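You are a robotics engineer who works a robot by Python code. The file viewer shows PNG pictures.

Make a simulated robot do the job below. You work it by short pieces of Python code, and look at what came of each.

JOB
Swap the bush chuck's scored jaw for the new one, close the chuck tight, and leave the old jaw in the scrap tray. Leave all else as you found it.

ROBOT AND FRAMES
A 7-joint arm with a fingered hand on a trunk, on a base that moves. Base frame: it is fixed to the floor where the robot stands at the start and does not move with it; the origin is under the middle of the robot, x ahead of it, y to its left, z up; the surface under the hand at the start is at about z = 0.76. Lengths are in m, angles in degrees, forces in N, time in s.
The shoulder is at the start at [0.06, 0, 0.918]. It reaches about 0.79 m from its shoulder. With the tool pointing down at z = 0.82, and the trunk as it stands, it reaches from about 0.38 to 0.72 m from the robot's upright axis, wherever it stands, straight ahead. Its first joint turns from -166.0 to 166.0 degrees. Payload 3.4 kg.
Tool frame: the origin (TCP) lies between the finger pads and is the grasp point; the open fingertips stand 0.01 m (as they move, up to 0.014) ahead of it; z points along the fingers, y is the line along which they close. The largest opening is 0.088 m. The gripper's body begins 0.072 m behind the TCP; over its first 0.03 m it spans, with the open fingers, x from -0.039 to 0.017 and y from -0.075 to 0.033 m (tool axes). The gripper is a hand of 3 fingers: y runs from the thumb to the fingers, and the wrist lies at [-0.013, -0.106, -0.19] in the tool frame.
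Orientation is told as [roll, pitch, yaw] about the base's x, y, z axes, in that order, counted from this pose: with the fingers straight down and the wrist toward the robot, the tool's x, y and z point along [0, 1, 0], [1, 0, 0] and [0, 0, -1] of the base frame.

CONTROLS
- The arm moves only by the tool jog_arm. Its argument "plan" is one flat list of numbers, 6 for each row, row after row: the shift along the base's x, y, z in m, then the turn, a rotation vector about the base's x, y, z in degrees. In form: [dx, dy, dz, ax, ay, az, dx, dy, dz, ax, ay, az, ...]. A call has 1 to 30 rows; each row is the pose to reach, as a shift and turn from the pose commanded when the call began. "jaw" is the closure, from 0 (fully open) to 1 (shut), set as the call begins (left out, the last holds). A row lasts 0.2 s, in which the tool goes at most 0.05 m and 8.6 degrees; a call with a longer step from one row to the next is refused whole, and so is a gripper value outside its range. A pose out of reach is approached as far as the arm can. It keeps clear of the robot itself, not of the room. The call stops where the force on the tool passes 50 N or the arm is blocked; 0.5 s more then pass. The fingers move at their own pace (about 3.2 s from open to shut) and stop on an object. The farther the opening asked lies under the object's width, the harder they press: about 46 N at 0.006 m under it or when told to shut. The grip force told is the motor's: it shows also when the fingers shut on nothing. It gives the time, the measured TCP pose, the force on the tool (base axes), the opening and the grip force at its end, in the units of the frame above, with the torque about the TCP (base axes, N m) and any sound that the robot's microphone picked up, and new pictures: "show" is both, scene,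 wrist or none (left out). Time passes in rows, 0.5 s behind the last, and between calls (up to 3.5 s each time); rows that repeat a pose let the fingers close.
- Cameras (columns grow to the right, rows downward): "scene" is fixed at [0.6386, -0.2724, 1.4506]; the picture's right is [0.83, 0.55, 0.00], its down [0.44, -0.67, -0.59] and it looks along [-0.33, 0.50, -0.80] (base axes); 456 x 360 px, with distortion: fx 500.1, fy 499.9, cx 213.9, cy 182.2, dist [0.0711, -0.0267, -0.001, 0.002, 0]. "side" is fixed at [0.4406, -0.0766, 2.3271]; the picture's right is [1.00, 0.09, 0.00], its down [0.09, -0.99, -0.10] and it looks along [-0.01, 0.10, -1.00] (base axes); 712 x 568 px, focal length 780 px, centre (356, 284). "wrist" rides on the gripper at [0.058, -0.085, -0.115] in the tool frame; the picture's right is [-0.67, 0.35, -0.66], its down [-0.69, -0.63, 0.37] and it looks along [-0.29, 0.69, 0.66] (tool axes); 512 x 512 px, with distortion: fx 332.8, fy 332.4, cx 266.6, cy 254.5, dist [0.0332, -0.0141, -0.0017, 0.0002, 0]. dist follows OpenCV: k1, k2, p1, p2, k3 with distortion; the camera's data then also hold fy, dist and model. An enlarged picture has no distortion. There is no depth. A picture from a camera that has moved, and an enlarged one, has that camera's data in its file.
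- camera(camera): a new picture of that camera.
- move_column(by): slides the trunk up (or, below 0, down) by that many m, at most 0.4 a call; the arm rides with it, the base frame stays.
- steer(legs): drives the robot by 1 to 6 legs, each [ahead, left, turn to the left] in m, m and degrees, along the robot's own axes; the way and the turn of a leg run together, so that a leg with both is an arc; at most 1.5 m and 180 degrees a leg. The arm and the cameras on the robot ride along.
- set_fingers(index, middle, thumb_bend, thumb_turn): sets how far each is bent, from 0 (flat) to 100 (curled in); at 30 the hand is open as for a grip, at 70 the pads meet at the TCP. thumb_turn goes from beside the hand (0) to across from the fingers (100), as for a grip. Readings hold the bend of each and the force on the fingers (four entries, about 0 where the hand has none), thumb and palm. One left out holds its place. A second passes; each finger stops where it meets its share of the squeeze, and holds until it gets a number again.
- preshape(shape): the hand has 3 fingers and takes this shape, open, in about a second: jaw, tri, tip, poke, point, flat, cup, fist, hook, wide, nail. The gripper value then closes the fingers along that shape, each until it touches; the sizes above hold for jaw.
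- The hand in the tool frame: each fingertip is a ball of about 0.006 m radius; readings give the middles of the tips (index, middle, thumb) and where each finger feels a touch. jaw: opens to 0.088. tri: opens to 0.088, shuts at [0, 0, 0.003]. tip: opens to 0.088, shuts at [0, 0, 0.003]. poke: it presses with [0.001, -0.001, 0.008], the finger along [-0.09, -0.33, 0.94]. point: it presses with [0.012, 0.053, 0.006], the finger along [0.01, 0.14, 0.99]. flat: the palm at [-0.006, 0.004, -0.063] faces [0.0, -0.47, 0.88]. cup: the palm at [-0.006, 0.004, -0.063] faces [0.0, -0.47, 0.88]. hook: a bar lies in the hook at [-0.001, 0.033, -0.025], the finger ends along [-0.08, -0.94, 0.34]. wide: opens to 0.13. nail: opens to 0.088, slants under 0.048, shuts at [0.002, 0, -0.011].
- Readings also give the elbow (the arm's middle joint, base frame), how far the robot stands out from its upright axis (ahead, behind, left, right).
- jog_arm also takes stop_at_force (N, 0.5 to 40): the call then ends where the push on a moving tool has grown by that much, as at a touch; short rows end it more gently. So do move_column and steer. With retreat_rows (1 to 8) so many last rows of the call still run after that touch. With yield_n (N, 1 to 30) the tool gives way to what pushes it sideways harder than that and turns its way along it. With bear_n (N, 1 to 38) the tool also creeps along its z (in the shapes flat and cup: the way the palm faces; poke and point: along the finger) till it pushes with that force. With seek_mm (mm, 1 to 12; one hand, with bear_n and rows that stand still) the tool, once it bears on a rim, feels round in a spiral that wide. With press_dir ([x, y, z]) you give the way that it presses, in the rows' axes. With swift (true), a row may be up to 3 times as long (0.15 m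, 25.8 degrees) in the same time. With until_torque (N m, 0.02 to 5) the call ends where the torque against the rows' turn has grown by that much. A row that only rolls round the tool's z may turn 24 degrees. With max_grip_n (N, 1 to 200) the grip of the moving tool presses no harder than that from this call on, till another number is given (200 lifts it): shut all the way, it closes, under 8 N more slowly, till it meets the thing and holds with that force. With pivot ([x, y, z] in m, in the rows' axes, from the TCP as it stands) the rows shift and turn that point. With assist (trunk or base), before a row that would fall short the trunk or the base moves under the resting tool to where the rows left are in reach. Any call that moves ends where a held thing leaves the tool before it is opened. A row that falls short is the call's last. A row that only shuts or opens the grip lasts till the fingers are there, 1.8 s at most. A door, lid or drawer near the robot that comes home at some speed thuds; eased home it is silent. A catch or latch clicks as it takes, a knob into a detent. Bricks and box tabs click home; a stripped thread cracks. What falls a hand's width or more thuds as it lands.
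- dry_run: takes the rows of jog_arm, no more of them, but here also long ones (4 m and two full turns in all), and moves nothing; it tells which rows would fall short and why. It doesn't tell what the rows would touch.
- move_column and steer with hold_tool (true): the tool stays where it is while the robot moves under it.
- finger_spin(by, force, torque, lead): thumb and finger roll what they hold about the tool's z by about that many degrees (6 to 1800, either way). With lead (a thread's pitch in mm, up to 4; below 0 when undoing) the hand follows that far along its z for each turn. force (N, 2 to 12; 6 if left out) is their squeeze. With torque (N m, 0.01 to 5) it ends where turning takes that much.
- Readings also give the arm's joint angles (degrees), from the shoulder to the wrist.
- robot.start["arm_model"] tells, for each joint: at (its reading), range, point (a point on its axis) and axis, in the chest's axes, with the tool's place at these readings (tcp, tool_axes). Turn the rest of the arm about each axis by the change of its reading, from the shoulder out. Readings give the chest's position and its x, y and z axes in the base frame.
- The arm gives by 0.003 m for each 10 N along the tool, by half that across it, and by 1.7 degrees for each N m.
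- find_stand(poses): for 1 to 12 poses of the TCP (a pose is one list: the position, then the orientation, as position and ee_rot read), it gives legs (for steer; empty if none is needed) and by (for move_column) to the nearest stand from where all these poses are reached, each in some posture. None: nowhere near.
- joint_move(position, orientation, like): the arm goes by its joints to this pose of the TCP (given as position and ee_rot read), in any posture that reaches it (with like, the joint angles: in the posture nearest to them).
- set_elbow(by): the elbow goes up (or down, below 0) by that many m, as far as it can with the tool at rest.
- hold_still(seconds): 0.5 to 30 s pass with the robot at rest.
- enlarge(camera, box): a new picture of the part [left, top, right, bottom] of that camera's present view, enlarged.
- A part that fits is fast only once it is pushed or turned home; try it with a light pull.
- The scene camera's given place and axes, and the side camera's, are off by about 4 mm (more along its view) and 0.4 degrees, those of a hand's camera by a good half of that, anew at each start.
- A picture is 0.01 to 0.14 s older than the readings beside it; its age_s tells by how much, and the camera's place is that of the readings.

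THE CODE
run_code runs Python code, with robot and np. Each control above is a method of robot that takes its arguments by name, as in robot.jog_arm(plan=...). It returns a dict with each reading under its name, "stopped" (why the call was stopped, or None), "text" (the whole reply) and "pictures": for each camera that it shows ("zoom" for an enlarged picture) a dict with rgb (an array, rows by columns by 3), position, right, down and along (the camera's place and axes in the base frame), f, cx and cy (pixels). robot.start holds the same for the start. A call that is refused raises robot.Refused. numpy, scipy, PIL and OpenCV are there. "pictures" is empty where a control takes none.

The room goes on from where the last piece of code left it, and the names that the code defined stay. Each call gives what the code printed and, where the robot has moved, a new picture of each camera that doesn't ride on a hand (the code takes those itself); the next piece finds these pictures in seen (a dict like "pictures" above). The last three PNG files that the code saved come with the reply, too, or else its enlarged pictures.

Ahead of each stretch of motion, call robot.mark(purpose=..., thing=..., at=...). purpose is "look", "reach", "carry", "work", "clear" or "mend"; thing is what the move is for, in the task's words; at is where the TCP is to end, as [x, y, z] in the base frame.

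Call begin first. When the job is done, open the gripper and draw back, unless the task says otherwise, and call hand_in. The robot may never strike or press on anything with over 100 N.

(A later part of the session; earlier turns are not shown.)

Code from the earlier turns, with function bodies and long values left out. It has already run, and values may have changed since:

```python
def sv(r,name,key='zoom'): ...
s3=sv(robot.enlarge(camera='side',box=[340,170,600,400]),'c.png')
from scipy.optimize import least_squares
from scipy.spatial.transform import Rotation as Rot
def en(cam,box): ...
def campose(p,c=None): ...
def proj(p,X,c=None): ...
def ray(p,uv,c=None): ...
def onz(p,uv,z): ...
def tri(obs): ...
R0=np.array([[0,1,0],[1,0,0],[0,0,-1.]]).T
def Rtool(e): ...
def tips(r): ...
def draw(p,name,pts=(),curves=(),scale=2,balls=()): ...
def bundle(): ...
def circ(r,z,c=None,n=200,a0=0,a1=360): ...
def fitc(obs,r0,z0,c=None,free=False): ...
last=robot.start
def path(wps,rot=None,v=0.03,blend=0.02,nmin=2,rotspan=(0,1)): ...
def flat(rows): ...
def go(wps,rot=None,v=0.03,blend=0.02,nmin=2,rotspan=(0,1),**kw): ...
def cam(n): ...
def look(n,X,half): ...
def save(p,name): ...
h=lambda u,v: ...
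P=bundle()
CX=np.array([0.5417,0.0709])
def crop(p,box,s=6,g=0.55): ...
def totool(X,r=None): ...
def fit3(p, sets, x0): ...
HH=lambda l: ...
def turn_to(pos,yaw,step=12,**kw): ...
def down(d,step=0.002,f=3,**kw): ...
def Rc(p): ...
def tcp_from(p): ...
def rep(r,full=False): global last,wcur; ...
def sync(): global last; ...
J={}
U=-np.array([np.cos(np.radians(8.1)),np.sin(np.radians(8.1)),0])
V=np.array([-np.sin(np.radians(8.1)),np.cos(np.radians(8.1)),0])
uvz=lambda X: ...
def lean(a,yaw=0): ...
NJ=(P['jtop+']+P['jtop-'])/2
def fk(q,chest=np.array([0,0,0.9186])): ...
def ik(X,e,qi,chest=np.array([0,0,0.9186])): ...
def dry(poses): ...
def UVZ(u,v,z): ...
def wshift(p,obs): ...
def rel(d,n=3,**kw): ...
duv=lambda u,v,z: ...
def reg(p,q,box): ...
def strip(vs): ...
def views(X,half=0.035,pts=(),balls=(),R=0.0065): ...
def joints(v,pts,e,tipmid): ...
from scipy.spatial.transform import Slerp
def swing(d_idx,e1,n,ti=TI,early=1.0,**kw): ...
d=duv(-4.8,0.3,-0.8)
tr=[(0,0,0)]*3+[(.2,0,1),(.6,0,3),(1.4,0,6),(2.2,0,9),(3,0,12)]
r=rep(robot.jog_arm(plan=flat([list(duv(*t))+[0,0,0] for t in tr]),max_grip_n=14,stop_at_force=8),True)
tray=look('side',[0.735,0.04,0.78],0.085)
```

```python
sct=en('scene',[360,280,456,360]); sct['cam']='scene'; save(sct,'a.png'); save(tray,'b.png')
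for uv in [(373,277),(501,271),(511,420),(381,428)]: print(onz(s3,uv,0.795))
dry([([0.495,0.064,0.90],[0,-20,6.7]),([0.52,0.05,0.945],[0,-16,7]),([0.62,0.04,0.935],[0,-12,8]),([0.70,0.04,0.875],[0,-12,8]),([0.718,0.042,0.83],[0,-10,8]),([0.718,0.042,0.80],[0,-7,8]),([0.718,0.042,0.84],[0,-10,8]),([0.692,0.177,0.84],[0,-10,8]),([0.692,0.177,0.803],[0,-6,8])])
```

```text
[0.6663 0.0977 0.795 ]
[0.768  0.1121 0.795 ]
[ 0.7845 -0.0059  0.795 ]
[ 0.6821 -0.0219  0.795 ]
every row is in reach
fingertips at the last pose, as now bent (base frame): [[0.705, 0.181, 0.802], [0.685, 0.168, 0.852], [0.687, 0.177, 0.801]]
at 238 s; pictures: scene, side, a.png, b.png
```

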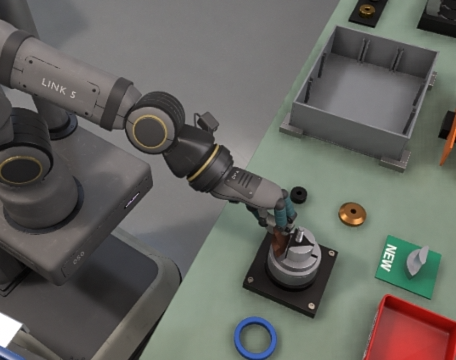

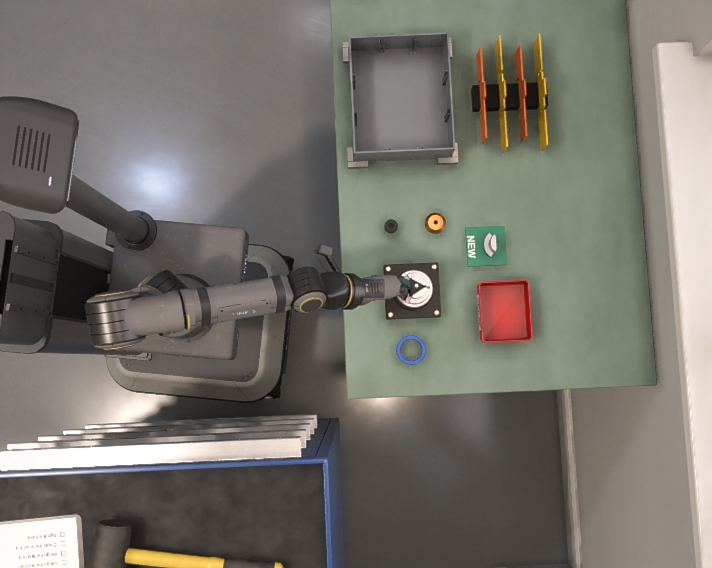

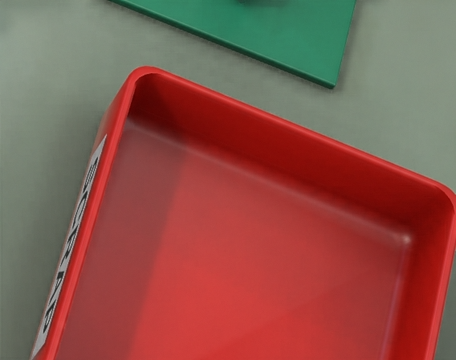

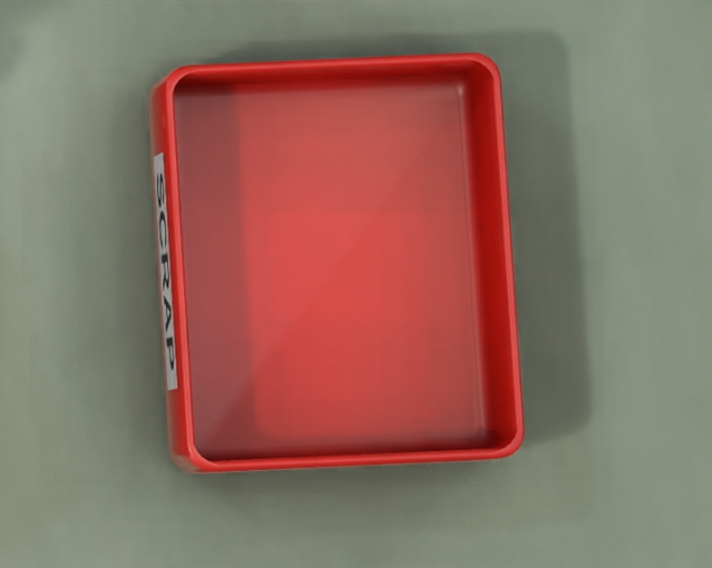

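```python
r=go([[0.487,0.063,0.95],[0.63,0.045,0.945],[0.712,0.044,0.865],[0.715,0.044,0.815]],rot=[0,-8,8],v=0.03,blend=0.04,rotspan=(0.1,1))
if r['stopped'] is None:
    r=down(0.02)
    print(r['text'])
sct=look('scene',[0.715,0.044,0.79],0.06); save(sct,'a.png'); save(wcur,'b.png')
```

```text
t 242.2 pos [0.7157 0.0432 0.8143] rot [ 0.2 -8.2  7.9] F [-0.9, -0.6, -2.0] T [0.03, 0.01, 0.01] w 0.0114 gf 14.1 ff [10.6, 0.0, 0.1, 0.0, 10.8, 0.0] stop None
    {'touch': [[0.0008, 0.0104, 0.0018], None, [-0.0008, -0.0009, 0.002]]}
t 244.9 pos [0.7152 0.0422 0.8005] rot [-0.1 -7.7  7.8] F [0.6, -0.3, 0.5] T [-0.02, -0.01, 0.0] w 0.0121 gf 14.0 ff [11.0, 0.0, 0.0, 0.0, 10.8, 0.1] stop stopped in row 10: the force on the tool changed by as much as was asked; the commanded pose now lies on the row's line, as far along as the tool got
    {'touch': [[0.0008, 0.0106, 0.0022], None, [0.0026, -0.0011, 0.0016]]}
t: 244.9
position: [0.7155, 0.0419, 0.7999]
ee_rot: [-0.1, -7.8, 7.8]
contact_force: [0.6, -0.3, 0.5]
wrist_torque: [-0.02, -0.01, 0.0]
grip_width: 0.0121
finger_force: 14.0
shape: tip
bend: [64.0, 100.0, 70.0, 100.0]
finger forces: [11.0, 0.0, 0.0, 0.0, 10.8, 0.1]
fingertips: [[0.0004, 0.0137, 0.0021], [-0.008, -0.0017, -0.0489], [0.0026, -0.0036, 0.0023]]
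touch: [[0.0008, 0.0106, 0.0022], -, [0.0026, -0.0011, 0.0016]]
joint angles: [-20.8, 54.5, -48.8, 45.7, 55.9, 49.6, -26.2]
elbow: [0.28, 0.0544, 0.9438]
joints allow a turn about the tool's z of: [40.0, -20.0]
trunk travel left (down, up): [-0.281, 0.309]
robot x, y, heading: [-0.0037, 0.0031, 0.1]
stands out: [0.749, 0.245, 0.237, 0.237]
chest position: [0.0005, 0.0007, 0.8066]
chest axes: [[1.0, 0.0, -0.0002], [0.0, 1.0, -0.0006], [0.0002, 0.0006, 1.0]]
stopped in row 10: the force on the tool changed by as much as was asked; the commanded pose now lies on the row's line, as far along as the tool got
at 245 s; pictures: scene, side, a.png, b.png
```

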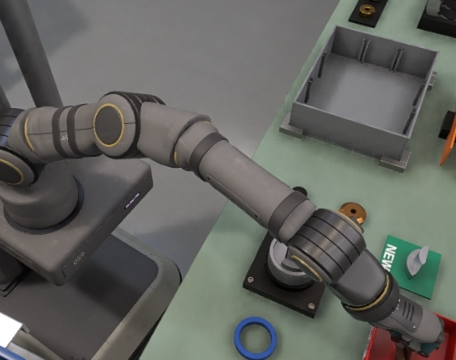

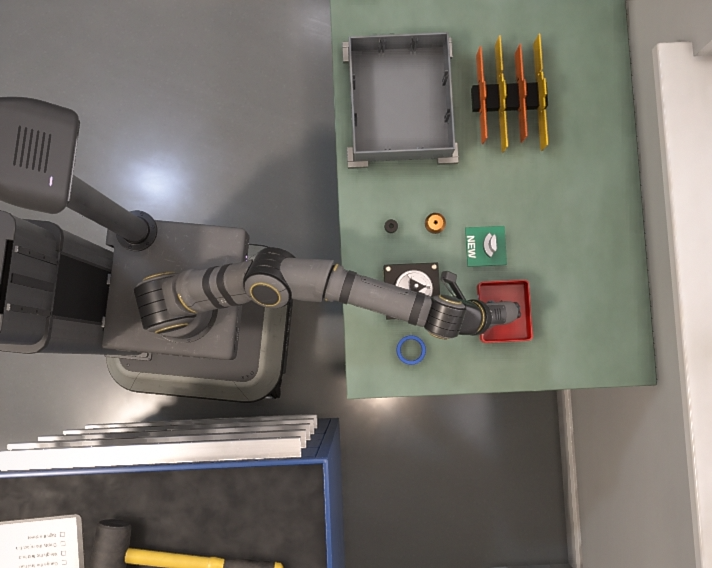

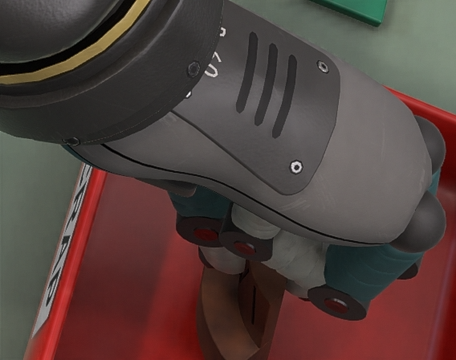

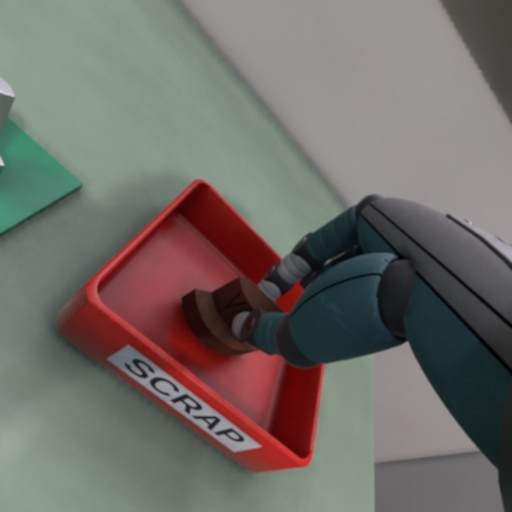

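```python
robot.mark(purpose='clear',thing="the scored jaw",at=[0.713,0.044,0.84])
rep(robot.jog_arm(plan=[0]*6,jaw=0.64))
GN=np.array([0.6907,0.1773,0.802])
robot.mark(purpose='reach',thing="the new jaw",at=list(map(float,GN)))
p=np.array(last['position'])
r=go([[p[0]-0.003,p[1],0.848],[GN[0]-0.003,GN[1],0.848],GN+[-0.001,0,0.02]],rot=[0,-7,8.2],v=0.025,blend=0.025)
T=tips(r); print(T)
a=look('wrist',NJ,0.045); b=look('scene',NJ,0.045)
NP=[P[k] for k in P if k[0]=='j']
draw(a,'a.png',NP+list(T),balls=T); draw(b,'b.png',NP+list(T),balls=T); v22=(a,b)
```

```text
t 246.6 pos [0.7155 0.044  0.8013] rot [-0.1 -7.8  7.8] F [0.6, 0.3, 0.0] T [-0.01, -0.01, -0.02] w 0.0329 gf 0.0 ff [0.0, 0.0, 0.0, 0.1, 0.0, 0.1] stop None
    {'mean force': [0.25, -0.19, -0.16]}
t 249.5 pos [0.6884 0.1769 0.8207] rot [-0.2 -7.1  8.2] F [-0.5, 0.0, -0.2] T [-0.05, -0.03, 0.01] w 0.0325 gf 0.0 ff [0.1, 0.0, 0.0, 0.0, 0.1, 0.0] stop None
[[0.7102 0.1803 0.8205]
 [0.6812 0.1679 0.8602]
 [0.668  0.1733 0.8153]]
at 249 s; pictures: scene, side, a.png, b.png
```

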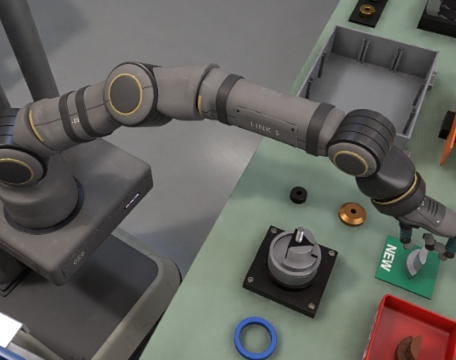

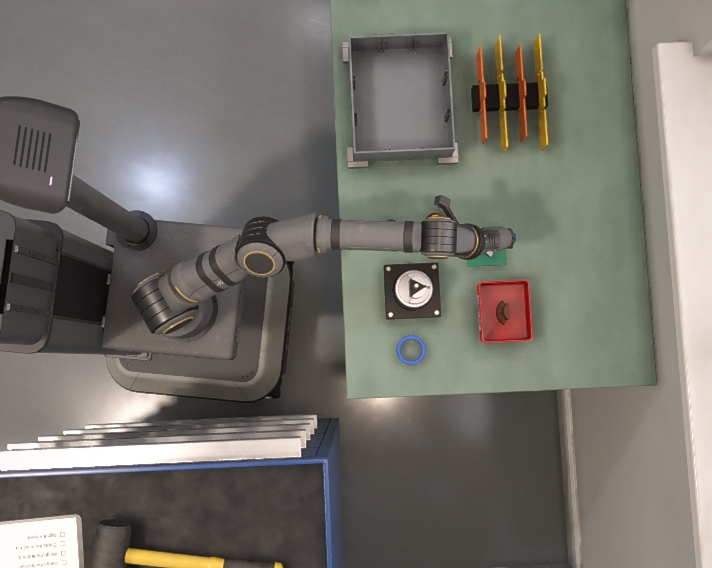

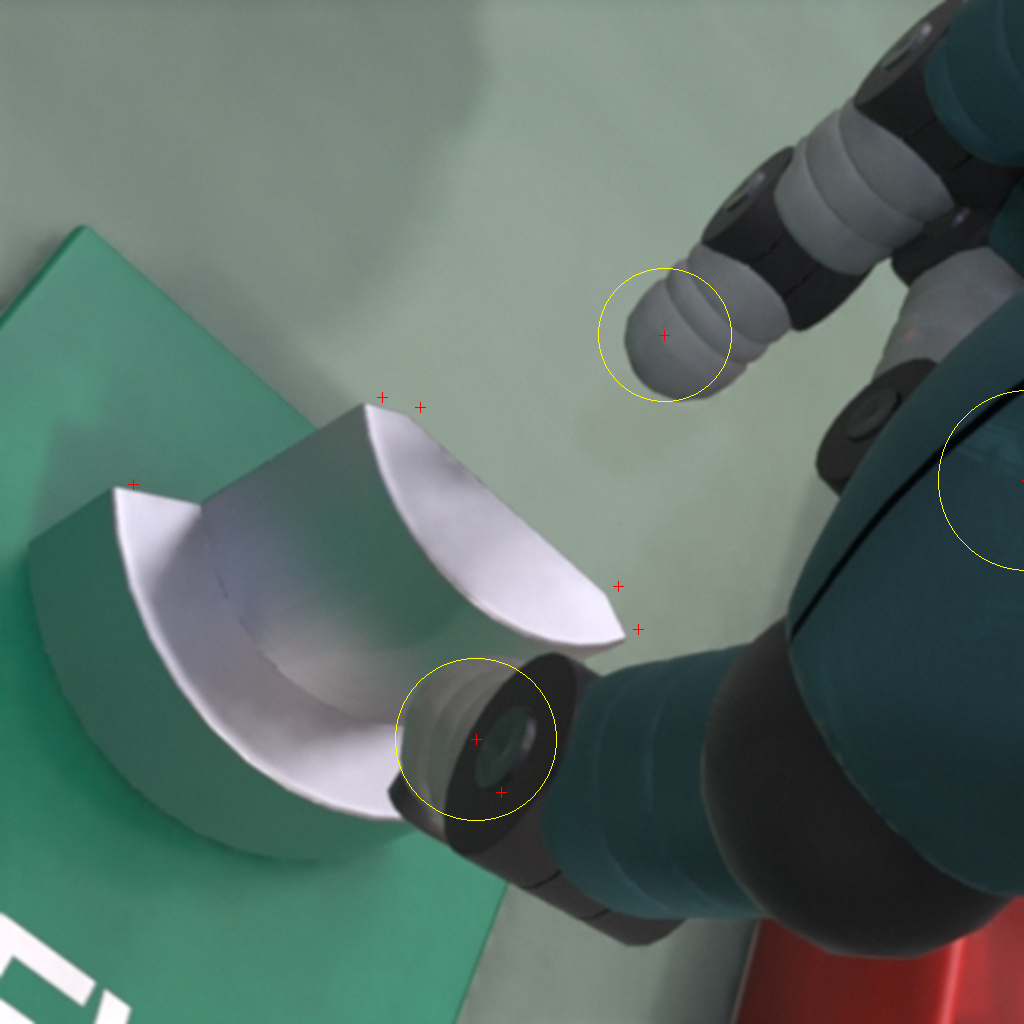

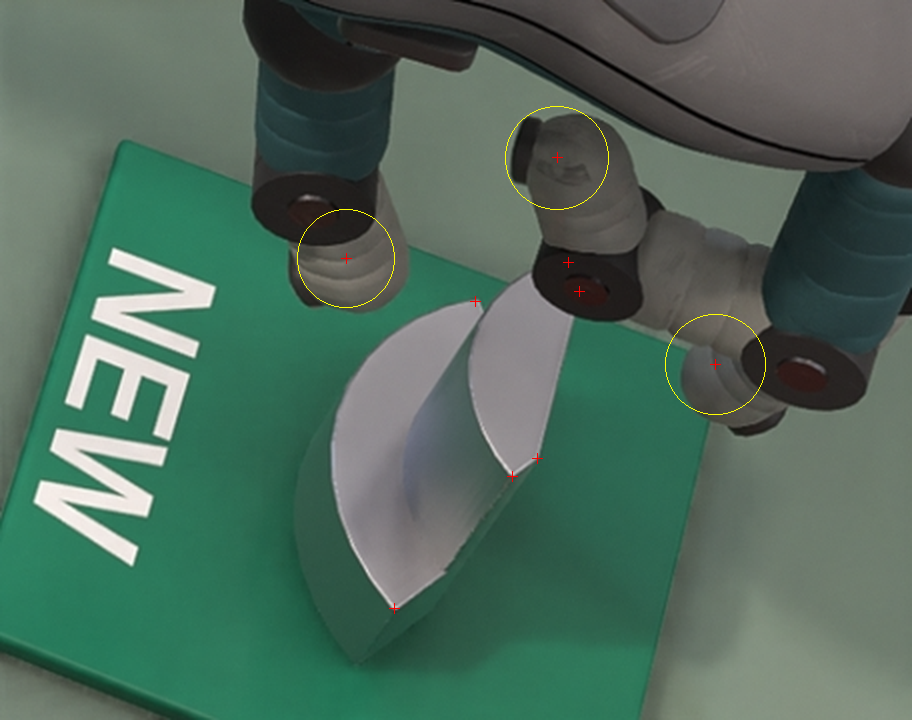

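```python
d,e=wshift(a,[(P['jtop+'],(365,403)),(P['jtop-'],(626,637)),(P['jin+'],(404,413)),(P['jin-'],(604,594)),(P['jsh+'],(114,487))]); print(d,e)
a2=dict(a); a2['position']=a['position']+d
th,e1=tri([(a2,h(483,738)),(b,h(359,263))]); ix,e2=tri([(a2,h(689,337)),(b,h(731,378))])
NC=(P['jin+']+P['jin-']+P['jtop+']+P['jtop-'])/4+U*0.0042
for X in (th,ix,(th+ix)/2): print(((X-NC)@np.c_[U,V,[0,0,1]]*1000).round(1))
print(e1,e2,NC)
```

```text
[ 0.0021 -0.001  -0.0003] [ 0.1 -0.3 -0.5 -0.2  0.1 -0.4  0.5 -0.5 -0.2  1.4]
[21.9 -1.5  9.5]
[-21.1  -2.1  15.4]
[ 0.4 -1.8 12.4]
[np.float64(0.0), np.float64(0.0)] [np.float64(0.0), np.float64(0.0)] [0.6909 0.1773 0.8071]
at 249 s; pictures: none, as the robot has not moved
```

```python
r=rel(duv(-1.0,1.6,-19.4),n=4,jaw=0.76)
r=rep(robot.jog_arm(plan=[0]*18,jaw=1.0,max_grip_n=14),True)
new_grip=r
a=look('wrist',NJ,0.045); b=look('scene',NJ,0.045)
draw(a,'a.png'); draw(b,'b.png',NP); v23=(a,b)
sd=look('side',[*CX,0.845],0.045); draw(sd,'c.png')
```

```text
t 250.8 pos [0.6896 0.1801 0.8017] rot [-0.1 -7.2  8.2] F [-0.3, 0.0, -0.7] T [-0.01, -0.01, 0.01] w 0.0214 gf 0.0 ff [0.0, 0.0, 0.0, 0.0, 0.0, 0.1] stop None
t: 252.6
position: [0.6888, 0.1799, 0.8013]
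ee_rot: [-0.1, -7.2, 8.1]
contact_force: [0.3, 0.3, -0.6]
mean force: [0.04, 0.01, 0.2]
wrist_torque: [0.05, 0.06, 0.01]
grip_width: 0.0071
finger_force: 14.5
shape: tip
bend: [68.0, 98.0, 67.0, 100.0]
finger forces: [13.9, 0.0, 0.1, 0.0, 13.9, 0.0]
fingertips: [[0.0008, 0.0082, 0.0032], [-0.0075, -0.0024, -0.0458], [-0.0022, -0.0085, 0.0022]]
touch: [[0.0, 0.0046, 0.0028], -, [-0.0015, -0.0051, 0.0022]]
joint angles: [-38.0, 55.3, -54.3, 47.0, 48.0, 48.3, -8.8]
elbow: [0.256, 0.1138, 0.9379]
joints allow a turn about the tool's z of: [30.0, -30.0]
trunk travel left (down, up): [-0.281, 0.309]
robot x, y, heading: [-0.0037, 0.0031, 0.1]
stands out: [0.718, 0.245, 0.239, 0.237]
chest position: [0.0004, 0.001, 0.8067]
chest axes: [[1.0, 0.0, -0.0001], [0.0, 1.0, -0.0009], [0.0001, 0.0009, 1.0]]
steady [0.6896 0.1798 0.8014] [-0.09 -7.18  8.15]
at 253 s; pictures: scene, side, a.png, b.png, c.png
```

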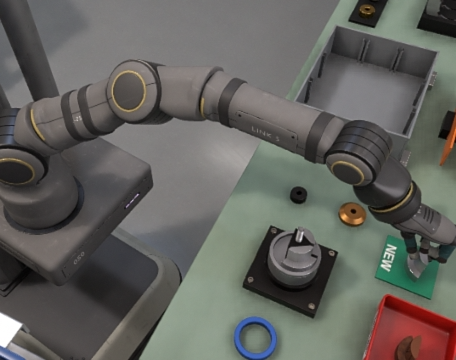

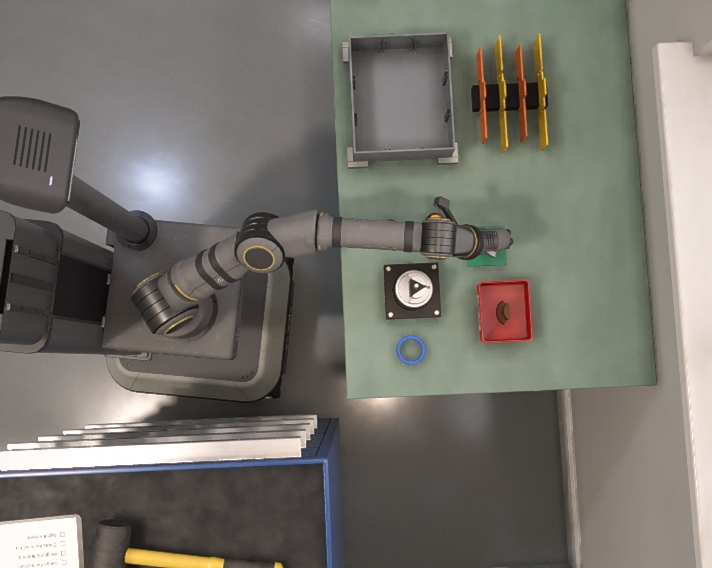

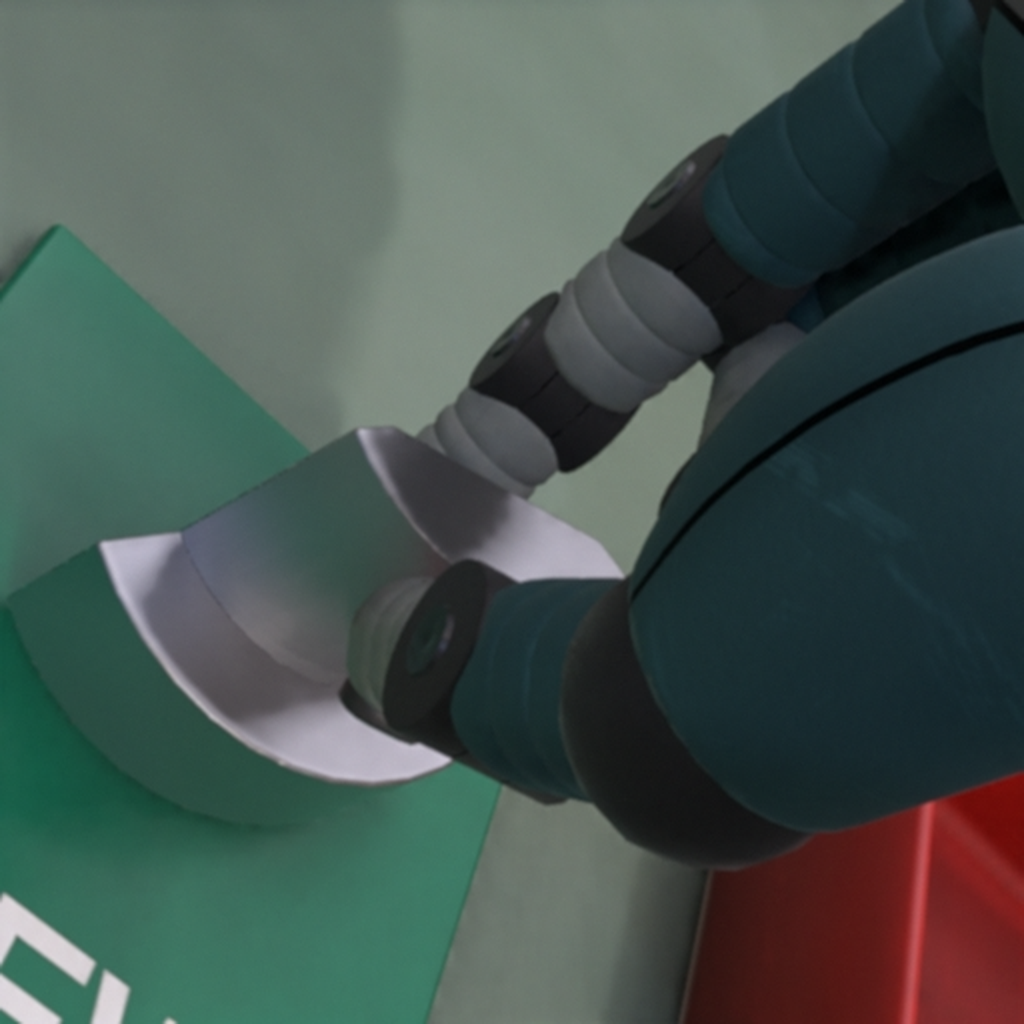

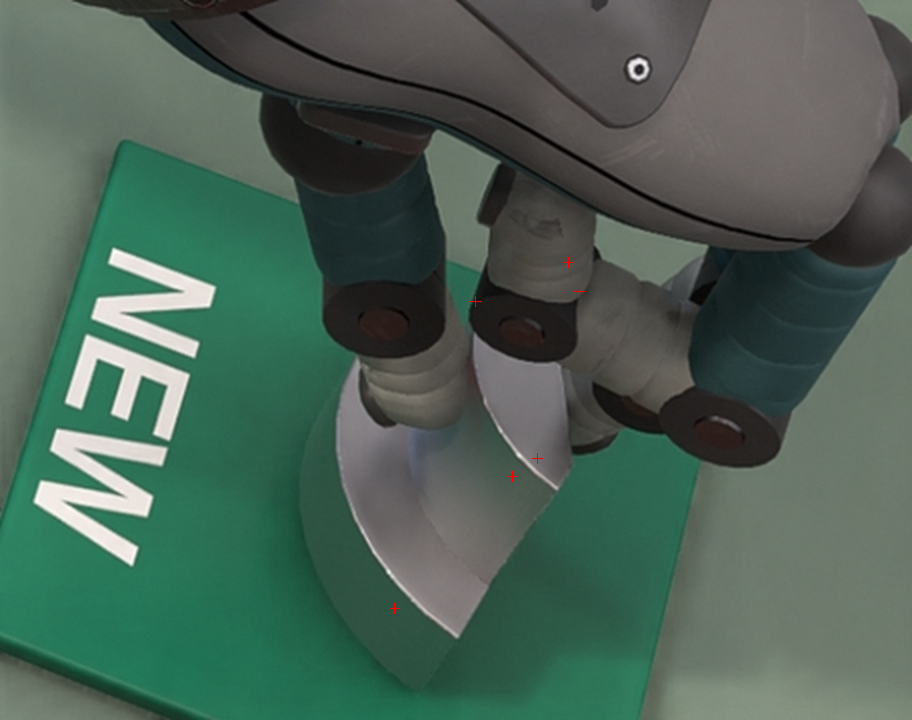

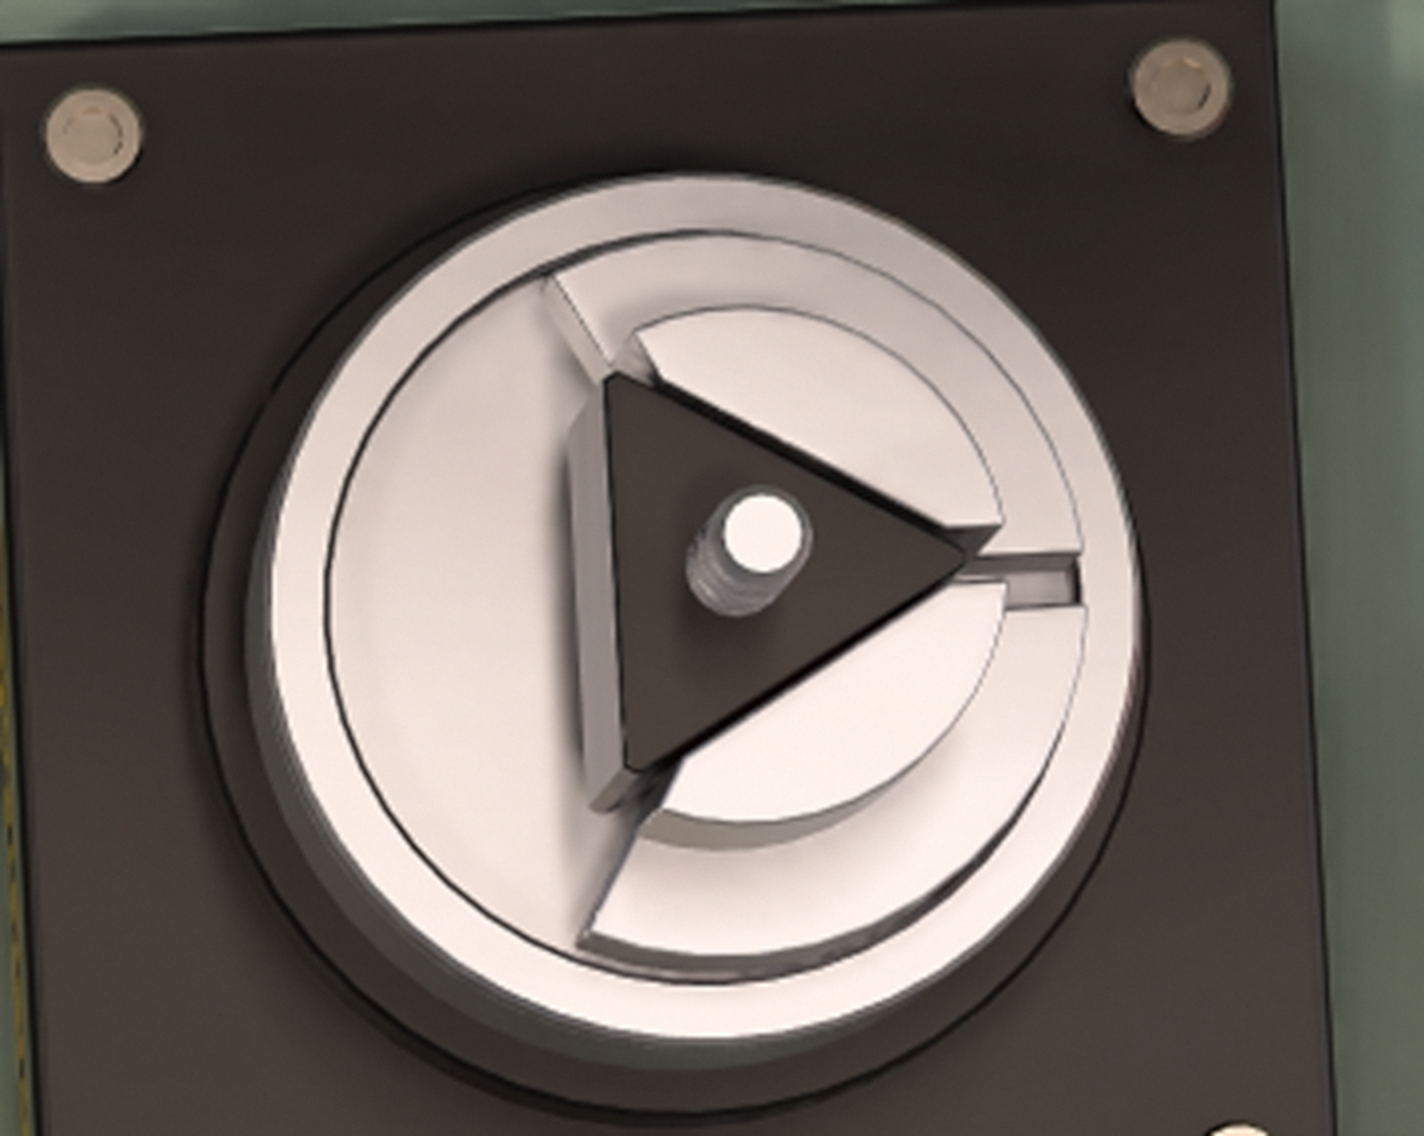

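```python
JM={}
for n,(u,v,z) in {'top':(12.4,16.45,42.6),'in':(10.1,12.8,42.6),'sh':(17.4,24.1,16.8),'nb':(12.4,16.45,16.8),'bot':(17.4,24.1,0),'ib':(10.1,12.8,0)}.items():
    JM[n+'+']=duv(u,v,z); JM[n+'-']=duv(u,-v,z)
JM['apexb']=duv(29.9,0,0); JM['apext']=duv(20.6,0,42.6)
def fitjaw(obs,t0,extra=()):
    def res(x):
        R=Rot.from_rotvec(x[3:6]).as_matrix(); r=list(x[6:9]/0.002)
        for p,D in obs:
            dd=x[6:9] if p['cam']=='wrist' else 0
            for k,uv in D.items():
                X=R@JM[k]+x[:3] if k in JM else J[k]
                r+=list(proj(p,X-dd)-np.array(h(*uv)))
        return r
    s=least_squares(res,np.r_[t0,np.zeros(6)],x_scale=[.001]*3+[.02]*3+[.001]*3); x=s.x; R=Rot.from_rotvec(x[3:6]).as_matrix()
    print('rot about U,V,Z',(np.degrees(x[3:6])@np.c_[U,V,[0,0,1]]).round(1),'wrist shift',(x[6:9]*1000).round(1),'rms',np.sqrt(np.mean(s.fun[3:]**2)).round(2))
    return R,x[:3],x[6:9]
a,b=v23
Rj,tj,dw=fitjaw([(a,{'top+':(358,430),'in+':(394,427),'in-':(595,541),'sh+':(99,543),'nb+':(182,533),'bot+':(6,601)}),(b,{'top-':(557,489),'in-':(572,466),'sh-':(458,637),'nb-':(490,583),'bot-':(418,691)})],[0.706,0.18,0.764])
for t in tips(last): print((Rj.T@(t+dw-tj)@np.c_[U,V,[0,0,1]]*1000).round(1))
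b2=look('scene',NJ,0.045); print(reg(b,b2,[200,280,250,350]))
```

```text
rot about U,V,Z [-0.1 -1.2 17. ] wrist shift [-0.   0.1 -0.7] rms 0.81
[ 8.4  1.2 36.2]
[25.7 -1.8 83.8]
[25.2  3.2 35.4]
[-0.01 -0.01]
at 253 s; pictures: 419_zoom.png
```

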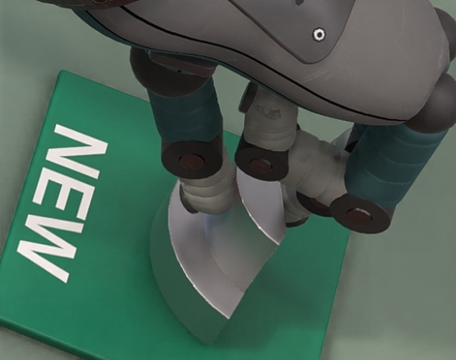

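```python
FLOOR=815.4
def jawpose(theta,hh,du=0,dv=0):
    R=Rot.from_rotvec(-V*theta,degrees=True).as_matrix()
    ib=R@duv(10.1,0,0); ap=R@JM['apexb']
    t=UVZ(10.1+du,dv,0)-ib; t[2]=(FLOOR+hh)/1000-ap[2]; return R,t
def tool_for(Rg,tg):
    Rt=Rtool(last['ee_rot']); pt=np.array(last['position'])+dw
    D=Rg@Rj.T; return D@(pt-tj)+tg-dw, Rot.from_matrix(D@Rt@R0.T).as_euler('xyz',degrees=True)
Xg,eg=tool_for(*jawpose(17,20,6)); print(Xg,eg, tool_for(*jawpose(17,0))[0])
p=np.array(last['position'])
wps=[p+[-0.004,0,0.045],[0.60,0.165,0.90],[0.495,0.135,0.905],Xg+[-0.012,0,0.03],Xg]
S=Slerp([0,1],Rot.from_euler('xyz',[last['ee_rot'],eg],degrees=True))
dry([(w,S(t).as_euler('xyz',degrees=True)) for w,t in zip(wps,(.15,.5,.85,1,1))])
q=np.array(last['joint angles'])
for w,t in zip(wps+[tool_for(*jawpose(17,0))[0]],(.15,.5,.85,1,1,1)):
    q,err,pp=ik(np.array(w),S(t).as_euler('xyz',degrees=True),q,np.array([0,0,.808])); print(q,err,pp)
```

```text
[0.508  0.069  0.8767] [  4.8973 -22.2606 -10.162 ] [0.5139 0.0698 0.8567]
every row is in reach
fingertips at the last pose, as now bent (base frame): [[0.516, 0.068, 0.877], [0.486, 0.061, 0.918], [0.5, 0.068, 0.871]]
[-39.  53. -58.  44.  46.  51.  -4.] 0.0 [[0.248, 0.116, 0.95], [0.552, 0.153, 1.016]]
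[-73.  36. -79.  80.  39.  40.  -3.] 0.0 [[0.139, 0.139, 1.016], [0.449, 0.148, 1.056]]
[-113.   44. -118.  111.   49.   36.   -8.] 0.0 [[0.021, 0.168, 1.006], [0.329, 0.131, 1.046]]
[-116.   39. -125.  117.   50.   30.  -18.] 0.0 [[0.021, 0.144, 1.024], [0.324, 0.07, 1.041]]
[-115.   35. -119.  120.   52.   23.  -19.] 0.0 [[0.031, 0.135, 1.031], [0.336, 0.07, 1.011]]
[-114.   32. -116.  121.   52.   18.  -21.] 0.0 [[0.038, 0.128, 1.036], [0.342, 0.071, 0.991]]
at 253 s; pictures: scene, side
```

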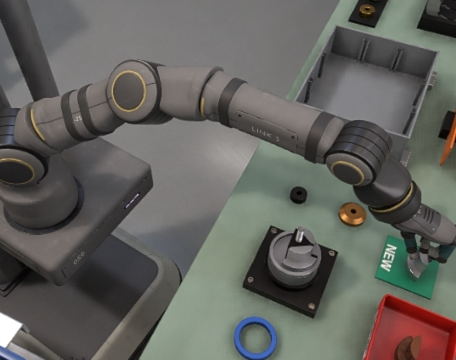

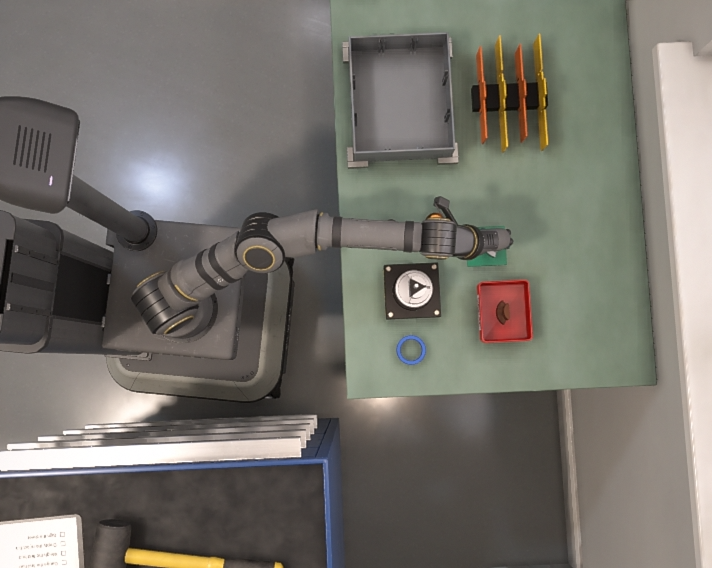

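```python
robot.mark(purpose='carry',thing="the new jaw, into the chuck",at=[0.5139,0.0698,0.8567])
r=go(wps,rot=eg,v=0.025,blend=0.04,rotspan=(0.03,0.8),max_grip_n=10)
print(r['text'])
v24=views(UVZ(18,0,858),half=0.04)
```

```text
t 257.3 pos [0.5066 0.0673 0.8779] rot [  4.9 -22.1 -10. ] F [-0.6, 0.0, -1.1] T [0.01, 0.01, 0.01] w 0.007 gf 10.1 ff [8.2, 0.1, 0.0, 0.1, 8.6, 0.0] stop None
    {'touch': [[0.002, 0.0058, 0.0022], None, [0.0005, -0.0049, 0.003]]}
t: 257.3
position: [0.5068, 0.0659, 0.8771]
ee_rot: [4.9, -22.1, -10.0]
contact_force: [-0.6, 0.0, -1.1]
wrist_torque: [0.01, 0.01, 0.01]
grip_width: 0.007
finger_force: 10.1
shape: tip
bend: [67.0, 100.0, 67.0, 100.0]
finger forces: [8.2, 0.1, 0.0, 0.1, 8.6, 0.0]
fingertips: [[0.0015, 0.0091, 0.0034], [-0.0066, -0.0022, -0.0492], [-0.0001, -0.0101, 0.0021]]
touch: [[0.002, 0.0058, 0.0022], -, [0.0005, -0.0049, 0.003]]
joint angles: [-122.2, 27.9, -122.9, 119.4, 34.6, 18.9, -7.0]
elbow: [0.0265, 0.1072, 1.0471]
joints allow a turn about the tool's z of: [140.0, -20.0]
trunk travel left (down, up): [-0.281, 0.309]
robot x, y, heading: [-0.0037, 0.0031, 0.1]
stands out: [0.529, 0.245, 0.237, 0.237]
chest position: [-0.0015, 0.0004, 0.8079]
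chest axes: [[1.0, 0.0, 0.0005], [0.0, 1.0, -0.0008], [-0.0005, 0.0008, 1.0]]
at 257 s; pictures: scene, side, a.png, b.png, c.png
```

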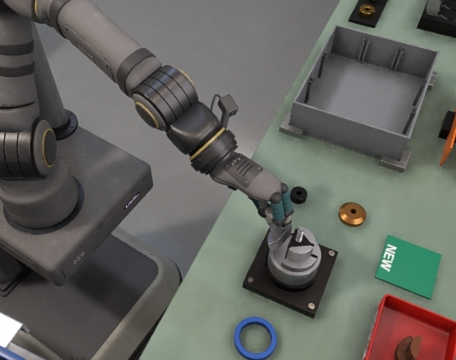

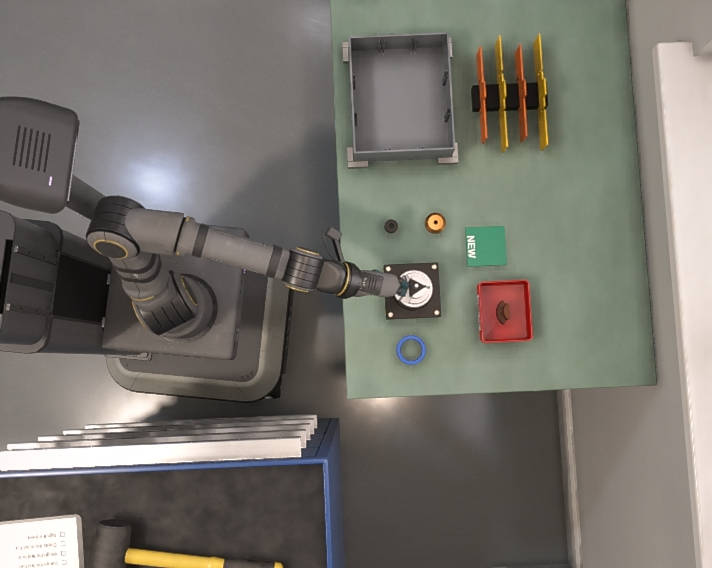

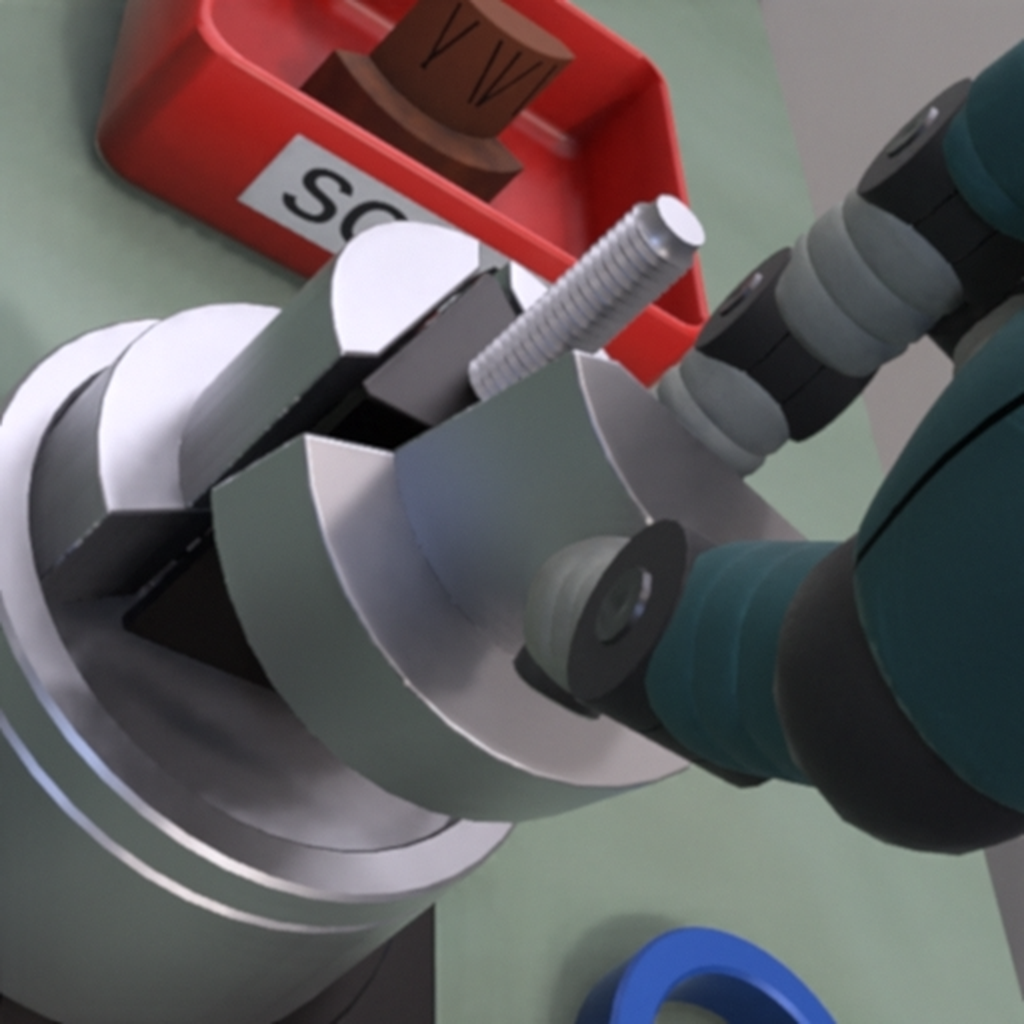

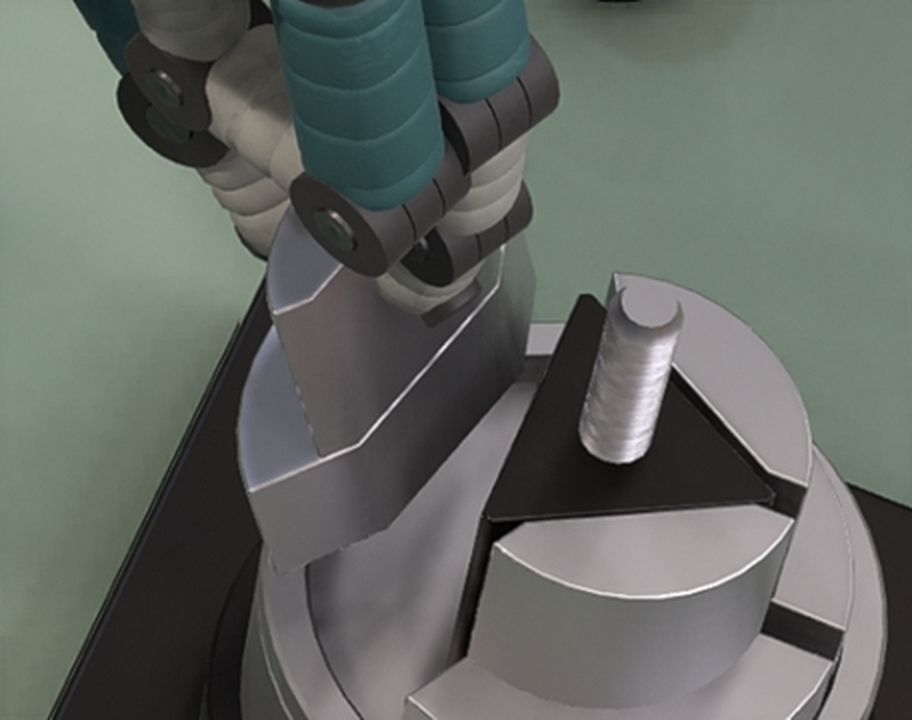

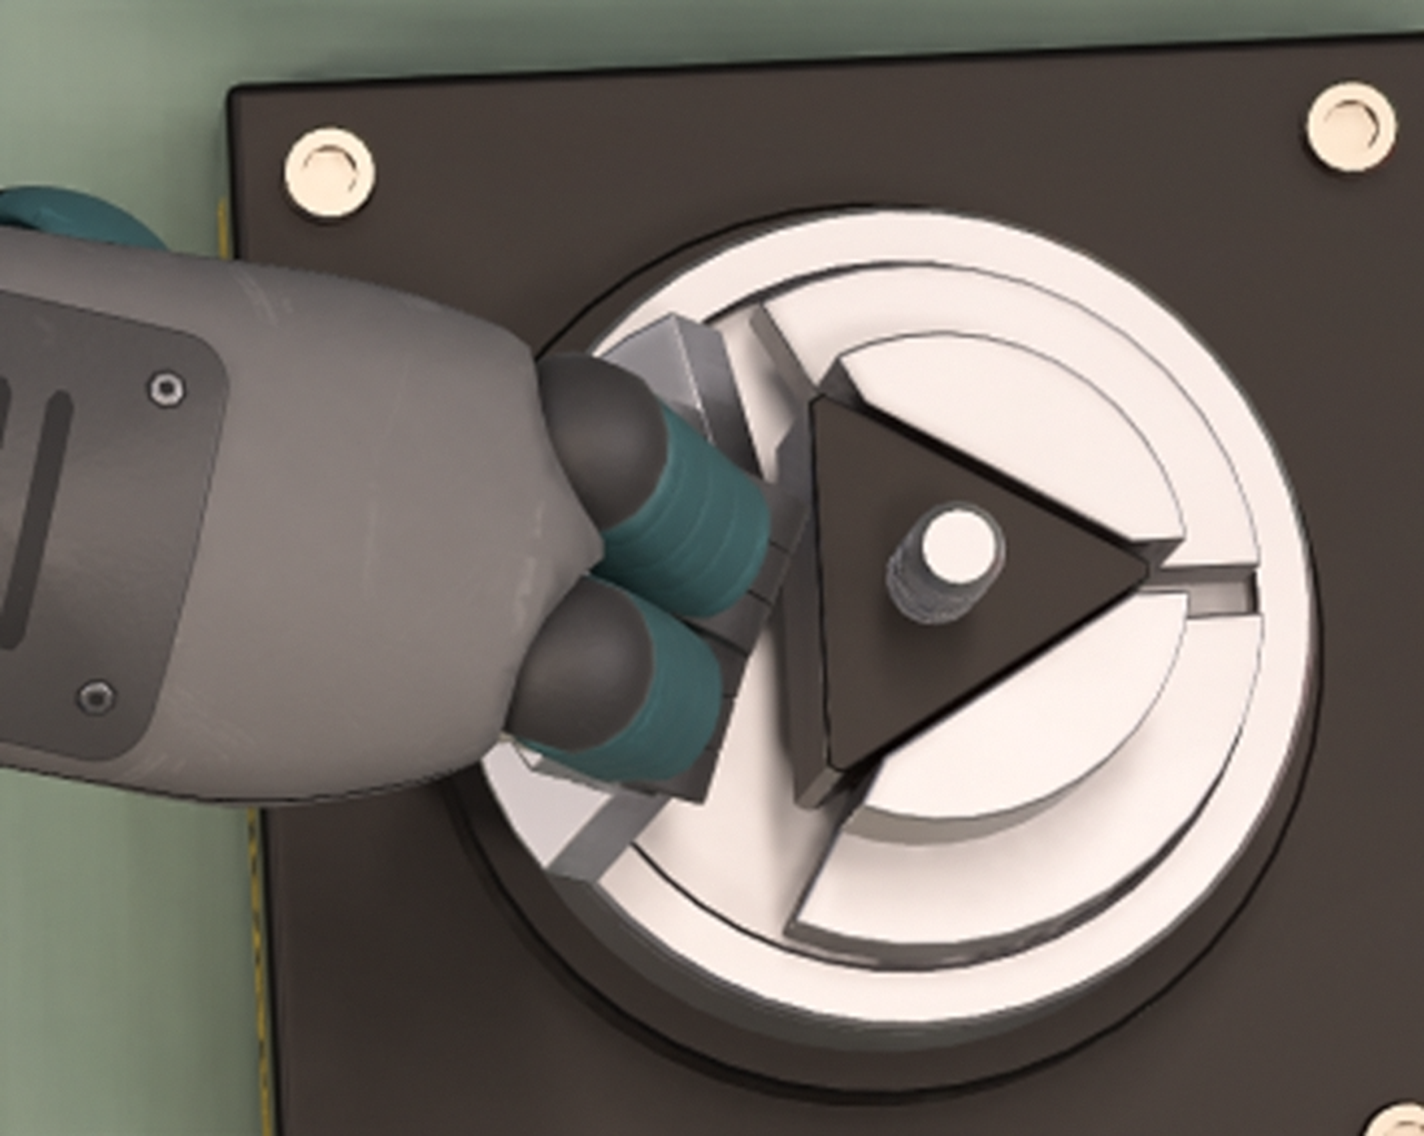

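```python
JM['is+']=duv(10.1,12.8,16.8); JM['is-']=duv(10.1,-12.8,16.8)
a,b,c=v24
Rj,tj,dw=fitjaw([(a,{'top+':(576,351),'in+':(617,363),'sh+':(305,435),'nb+':(394,454),'bot+':(212,489),'stud':(680,221),'core+':(364,385)}),
 (b,{'top-':(275,314),'in-':(312,299),'sh-':(249,491),'nb-':(320,457),'is-':(359,446),'bot-':(278,576),'ib-':(388,527),'ib+':(524,370),'is+':(500,286)}),
 (c,{'sh+':(672,314),'bot+':(718,331),'sh-':(550,872),'bot-':(597,882)})],[0.535,0.07,0.84])
for k in ('ib+','ib-','bot+','bot-','apexb','in+','in-'): print(k,uvz(Rj@JM[k]+tj))
Xg,eg=tool_for(*jawpose(17,11,1.5)); print(Xg-last['position'],eg)
print(tri([(b,h(500,286)),(a,h(440,468))]))
```

```text
rot about U,V,Z [ -1.9 -19.4 -16.2] wrist shift [ 0.9 -1.1 -0.3] rms 1.95
ib+ [ 12.5  10.1 844.7]
ib- [ 19.4 -14.5 842.6]
bot+ [ 16.1  23.  843.2]
bot- [ 29.  -23.3 839.4]
apexb [ 33.9   3.3 837.2]
in+ [ 26.7  10.7 884.8]
in- [ 33.6 -13.9 882.8]
[ 0.0056  0.0006 -0.0107] [ -0.0475 -20.2835   7.4626]
(array([0.522 , 0.0787, 0.8598]), [np.float64(0.3), np.float64(0.3)])
at 257 s; pictures: none, as the robot has not moved
```

```python
r=go([Xg],rot=eg,v=0.01,nmin=6,rotspan=(0,0.9))
v25=views(UVZ(18,0,850),half=0.04)
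Rg,tg=jawpose(17,11,1.5)
for p,f in zip(v25[1:],('b.png','c.png')): draw(p,f,[Rg@JM[k]+tg for k in JM])
```

```text
t 259.1 pos [0.5144 0.0682 0.8657] rot [  0.1 -20.5   7.4] F [-0.1, 0.0, -0.9] T [-0.01, 0.0, 0.01] w 0.007 gf 9.8 ff [8.2, 0.1, 0.0, 0.0, 8.6, 0.0] stop None
    {'touch': [[0.0017, 0.005, 0.0025], None, [0.0006, -0.0052, 0.003]]}
at 259 s; pictures: scene, side, a.png, b.png, c.png
```

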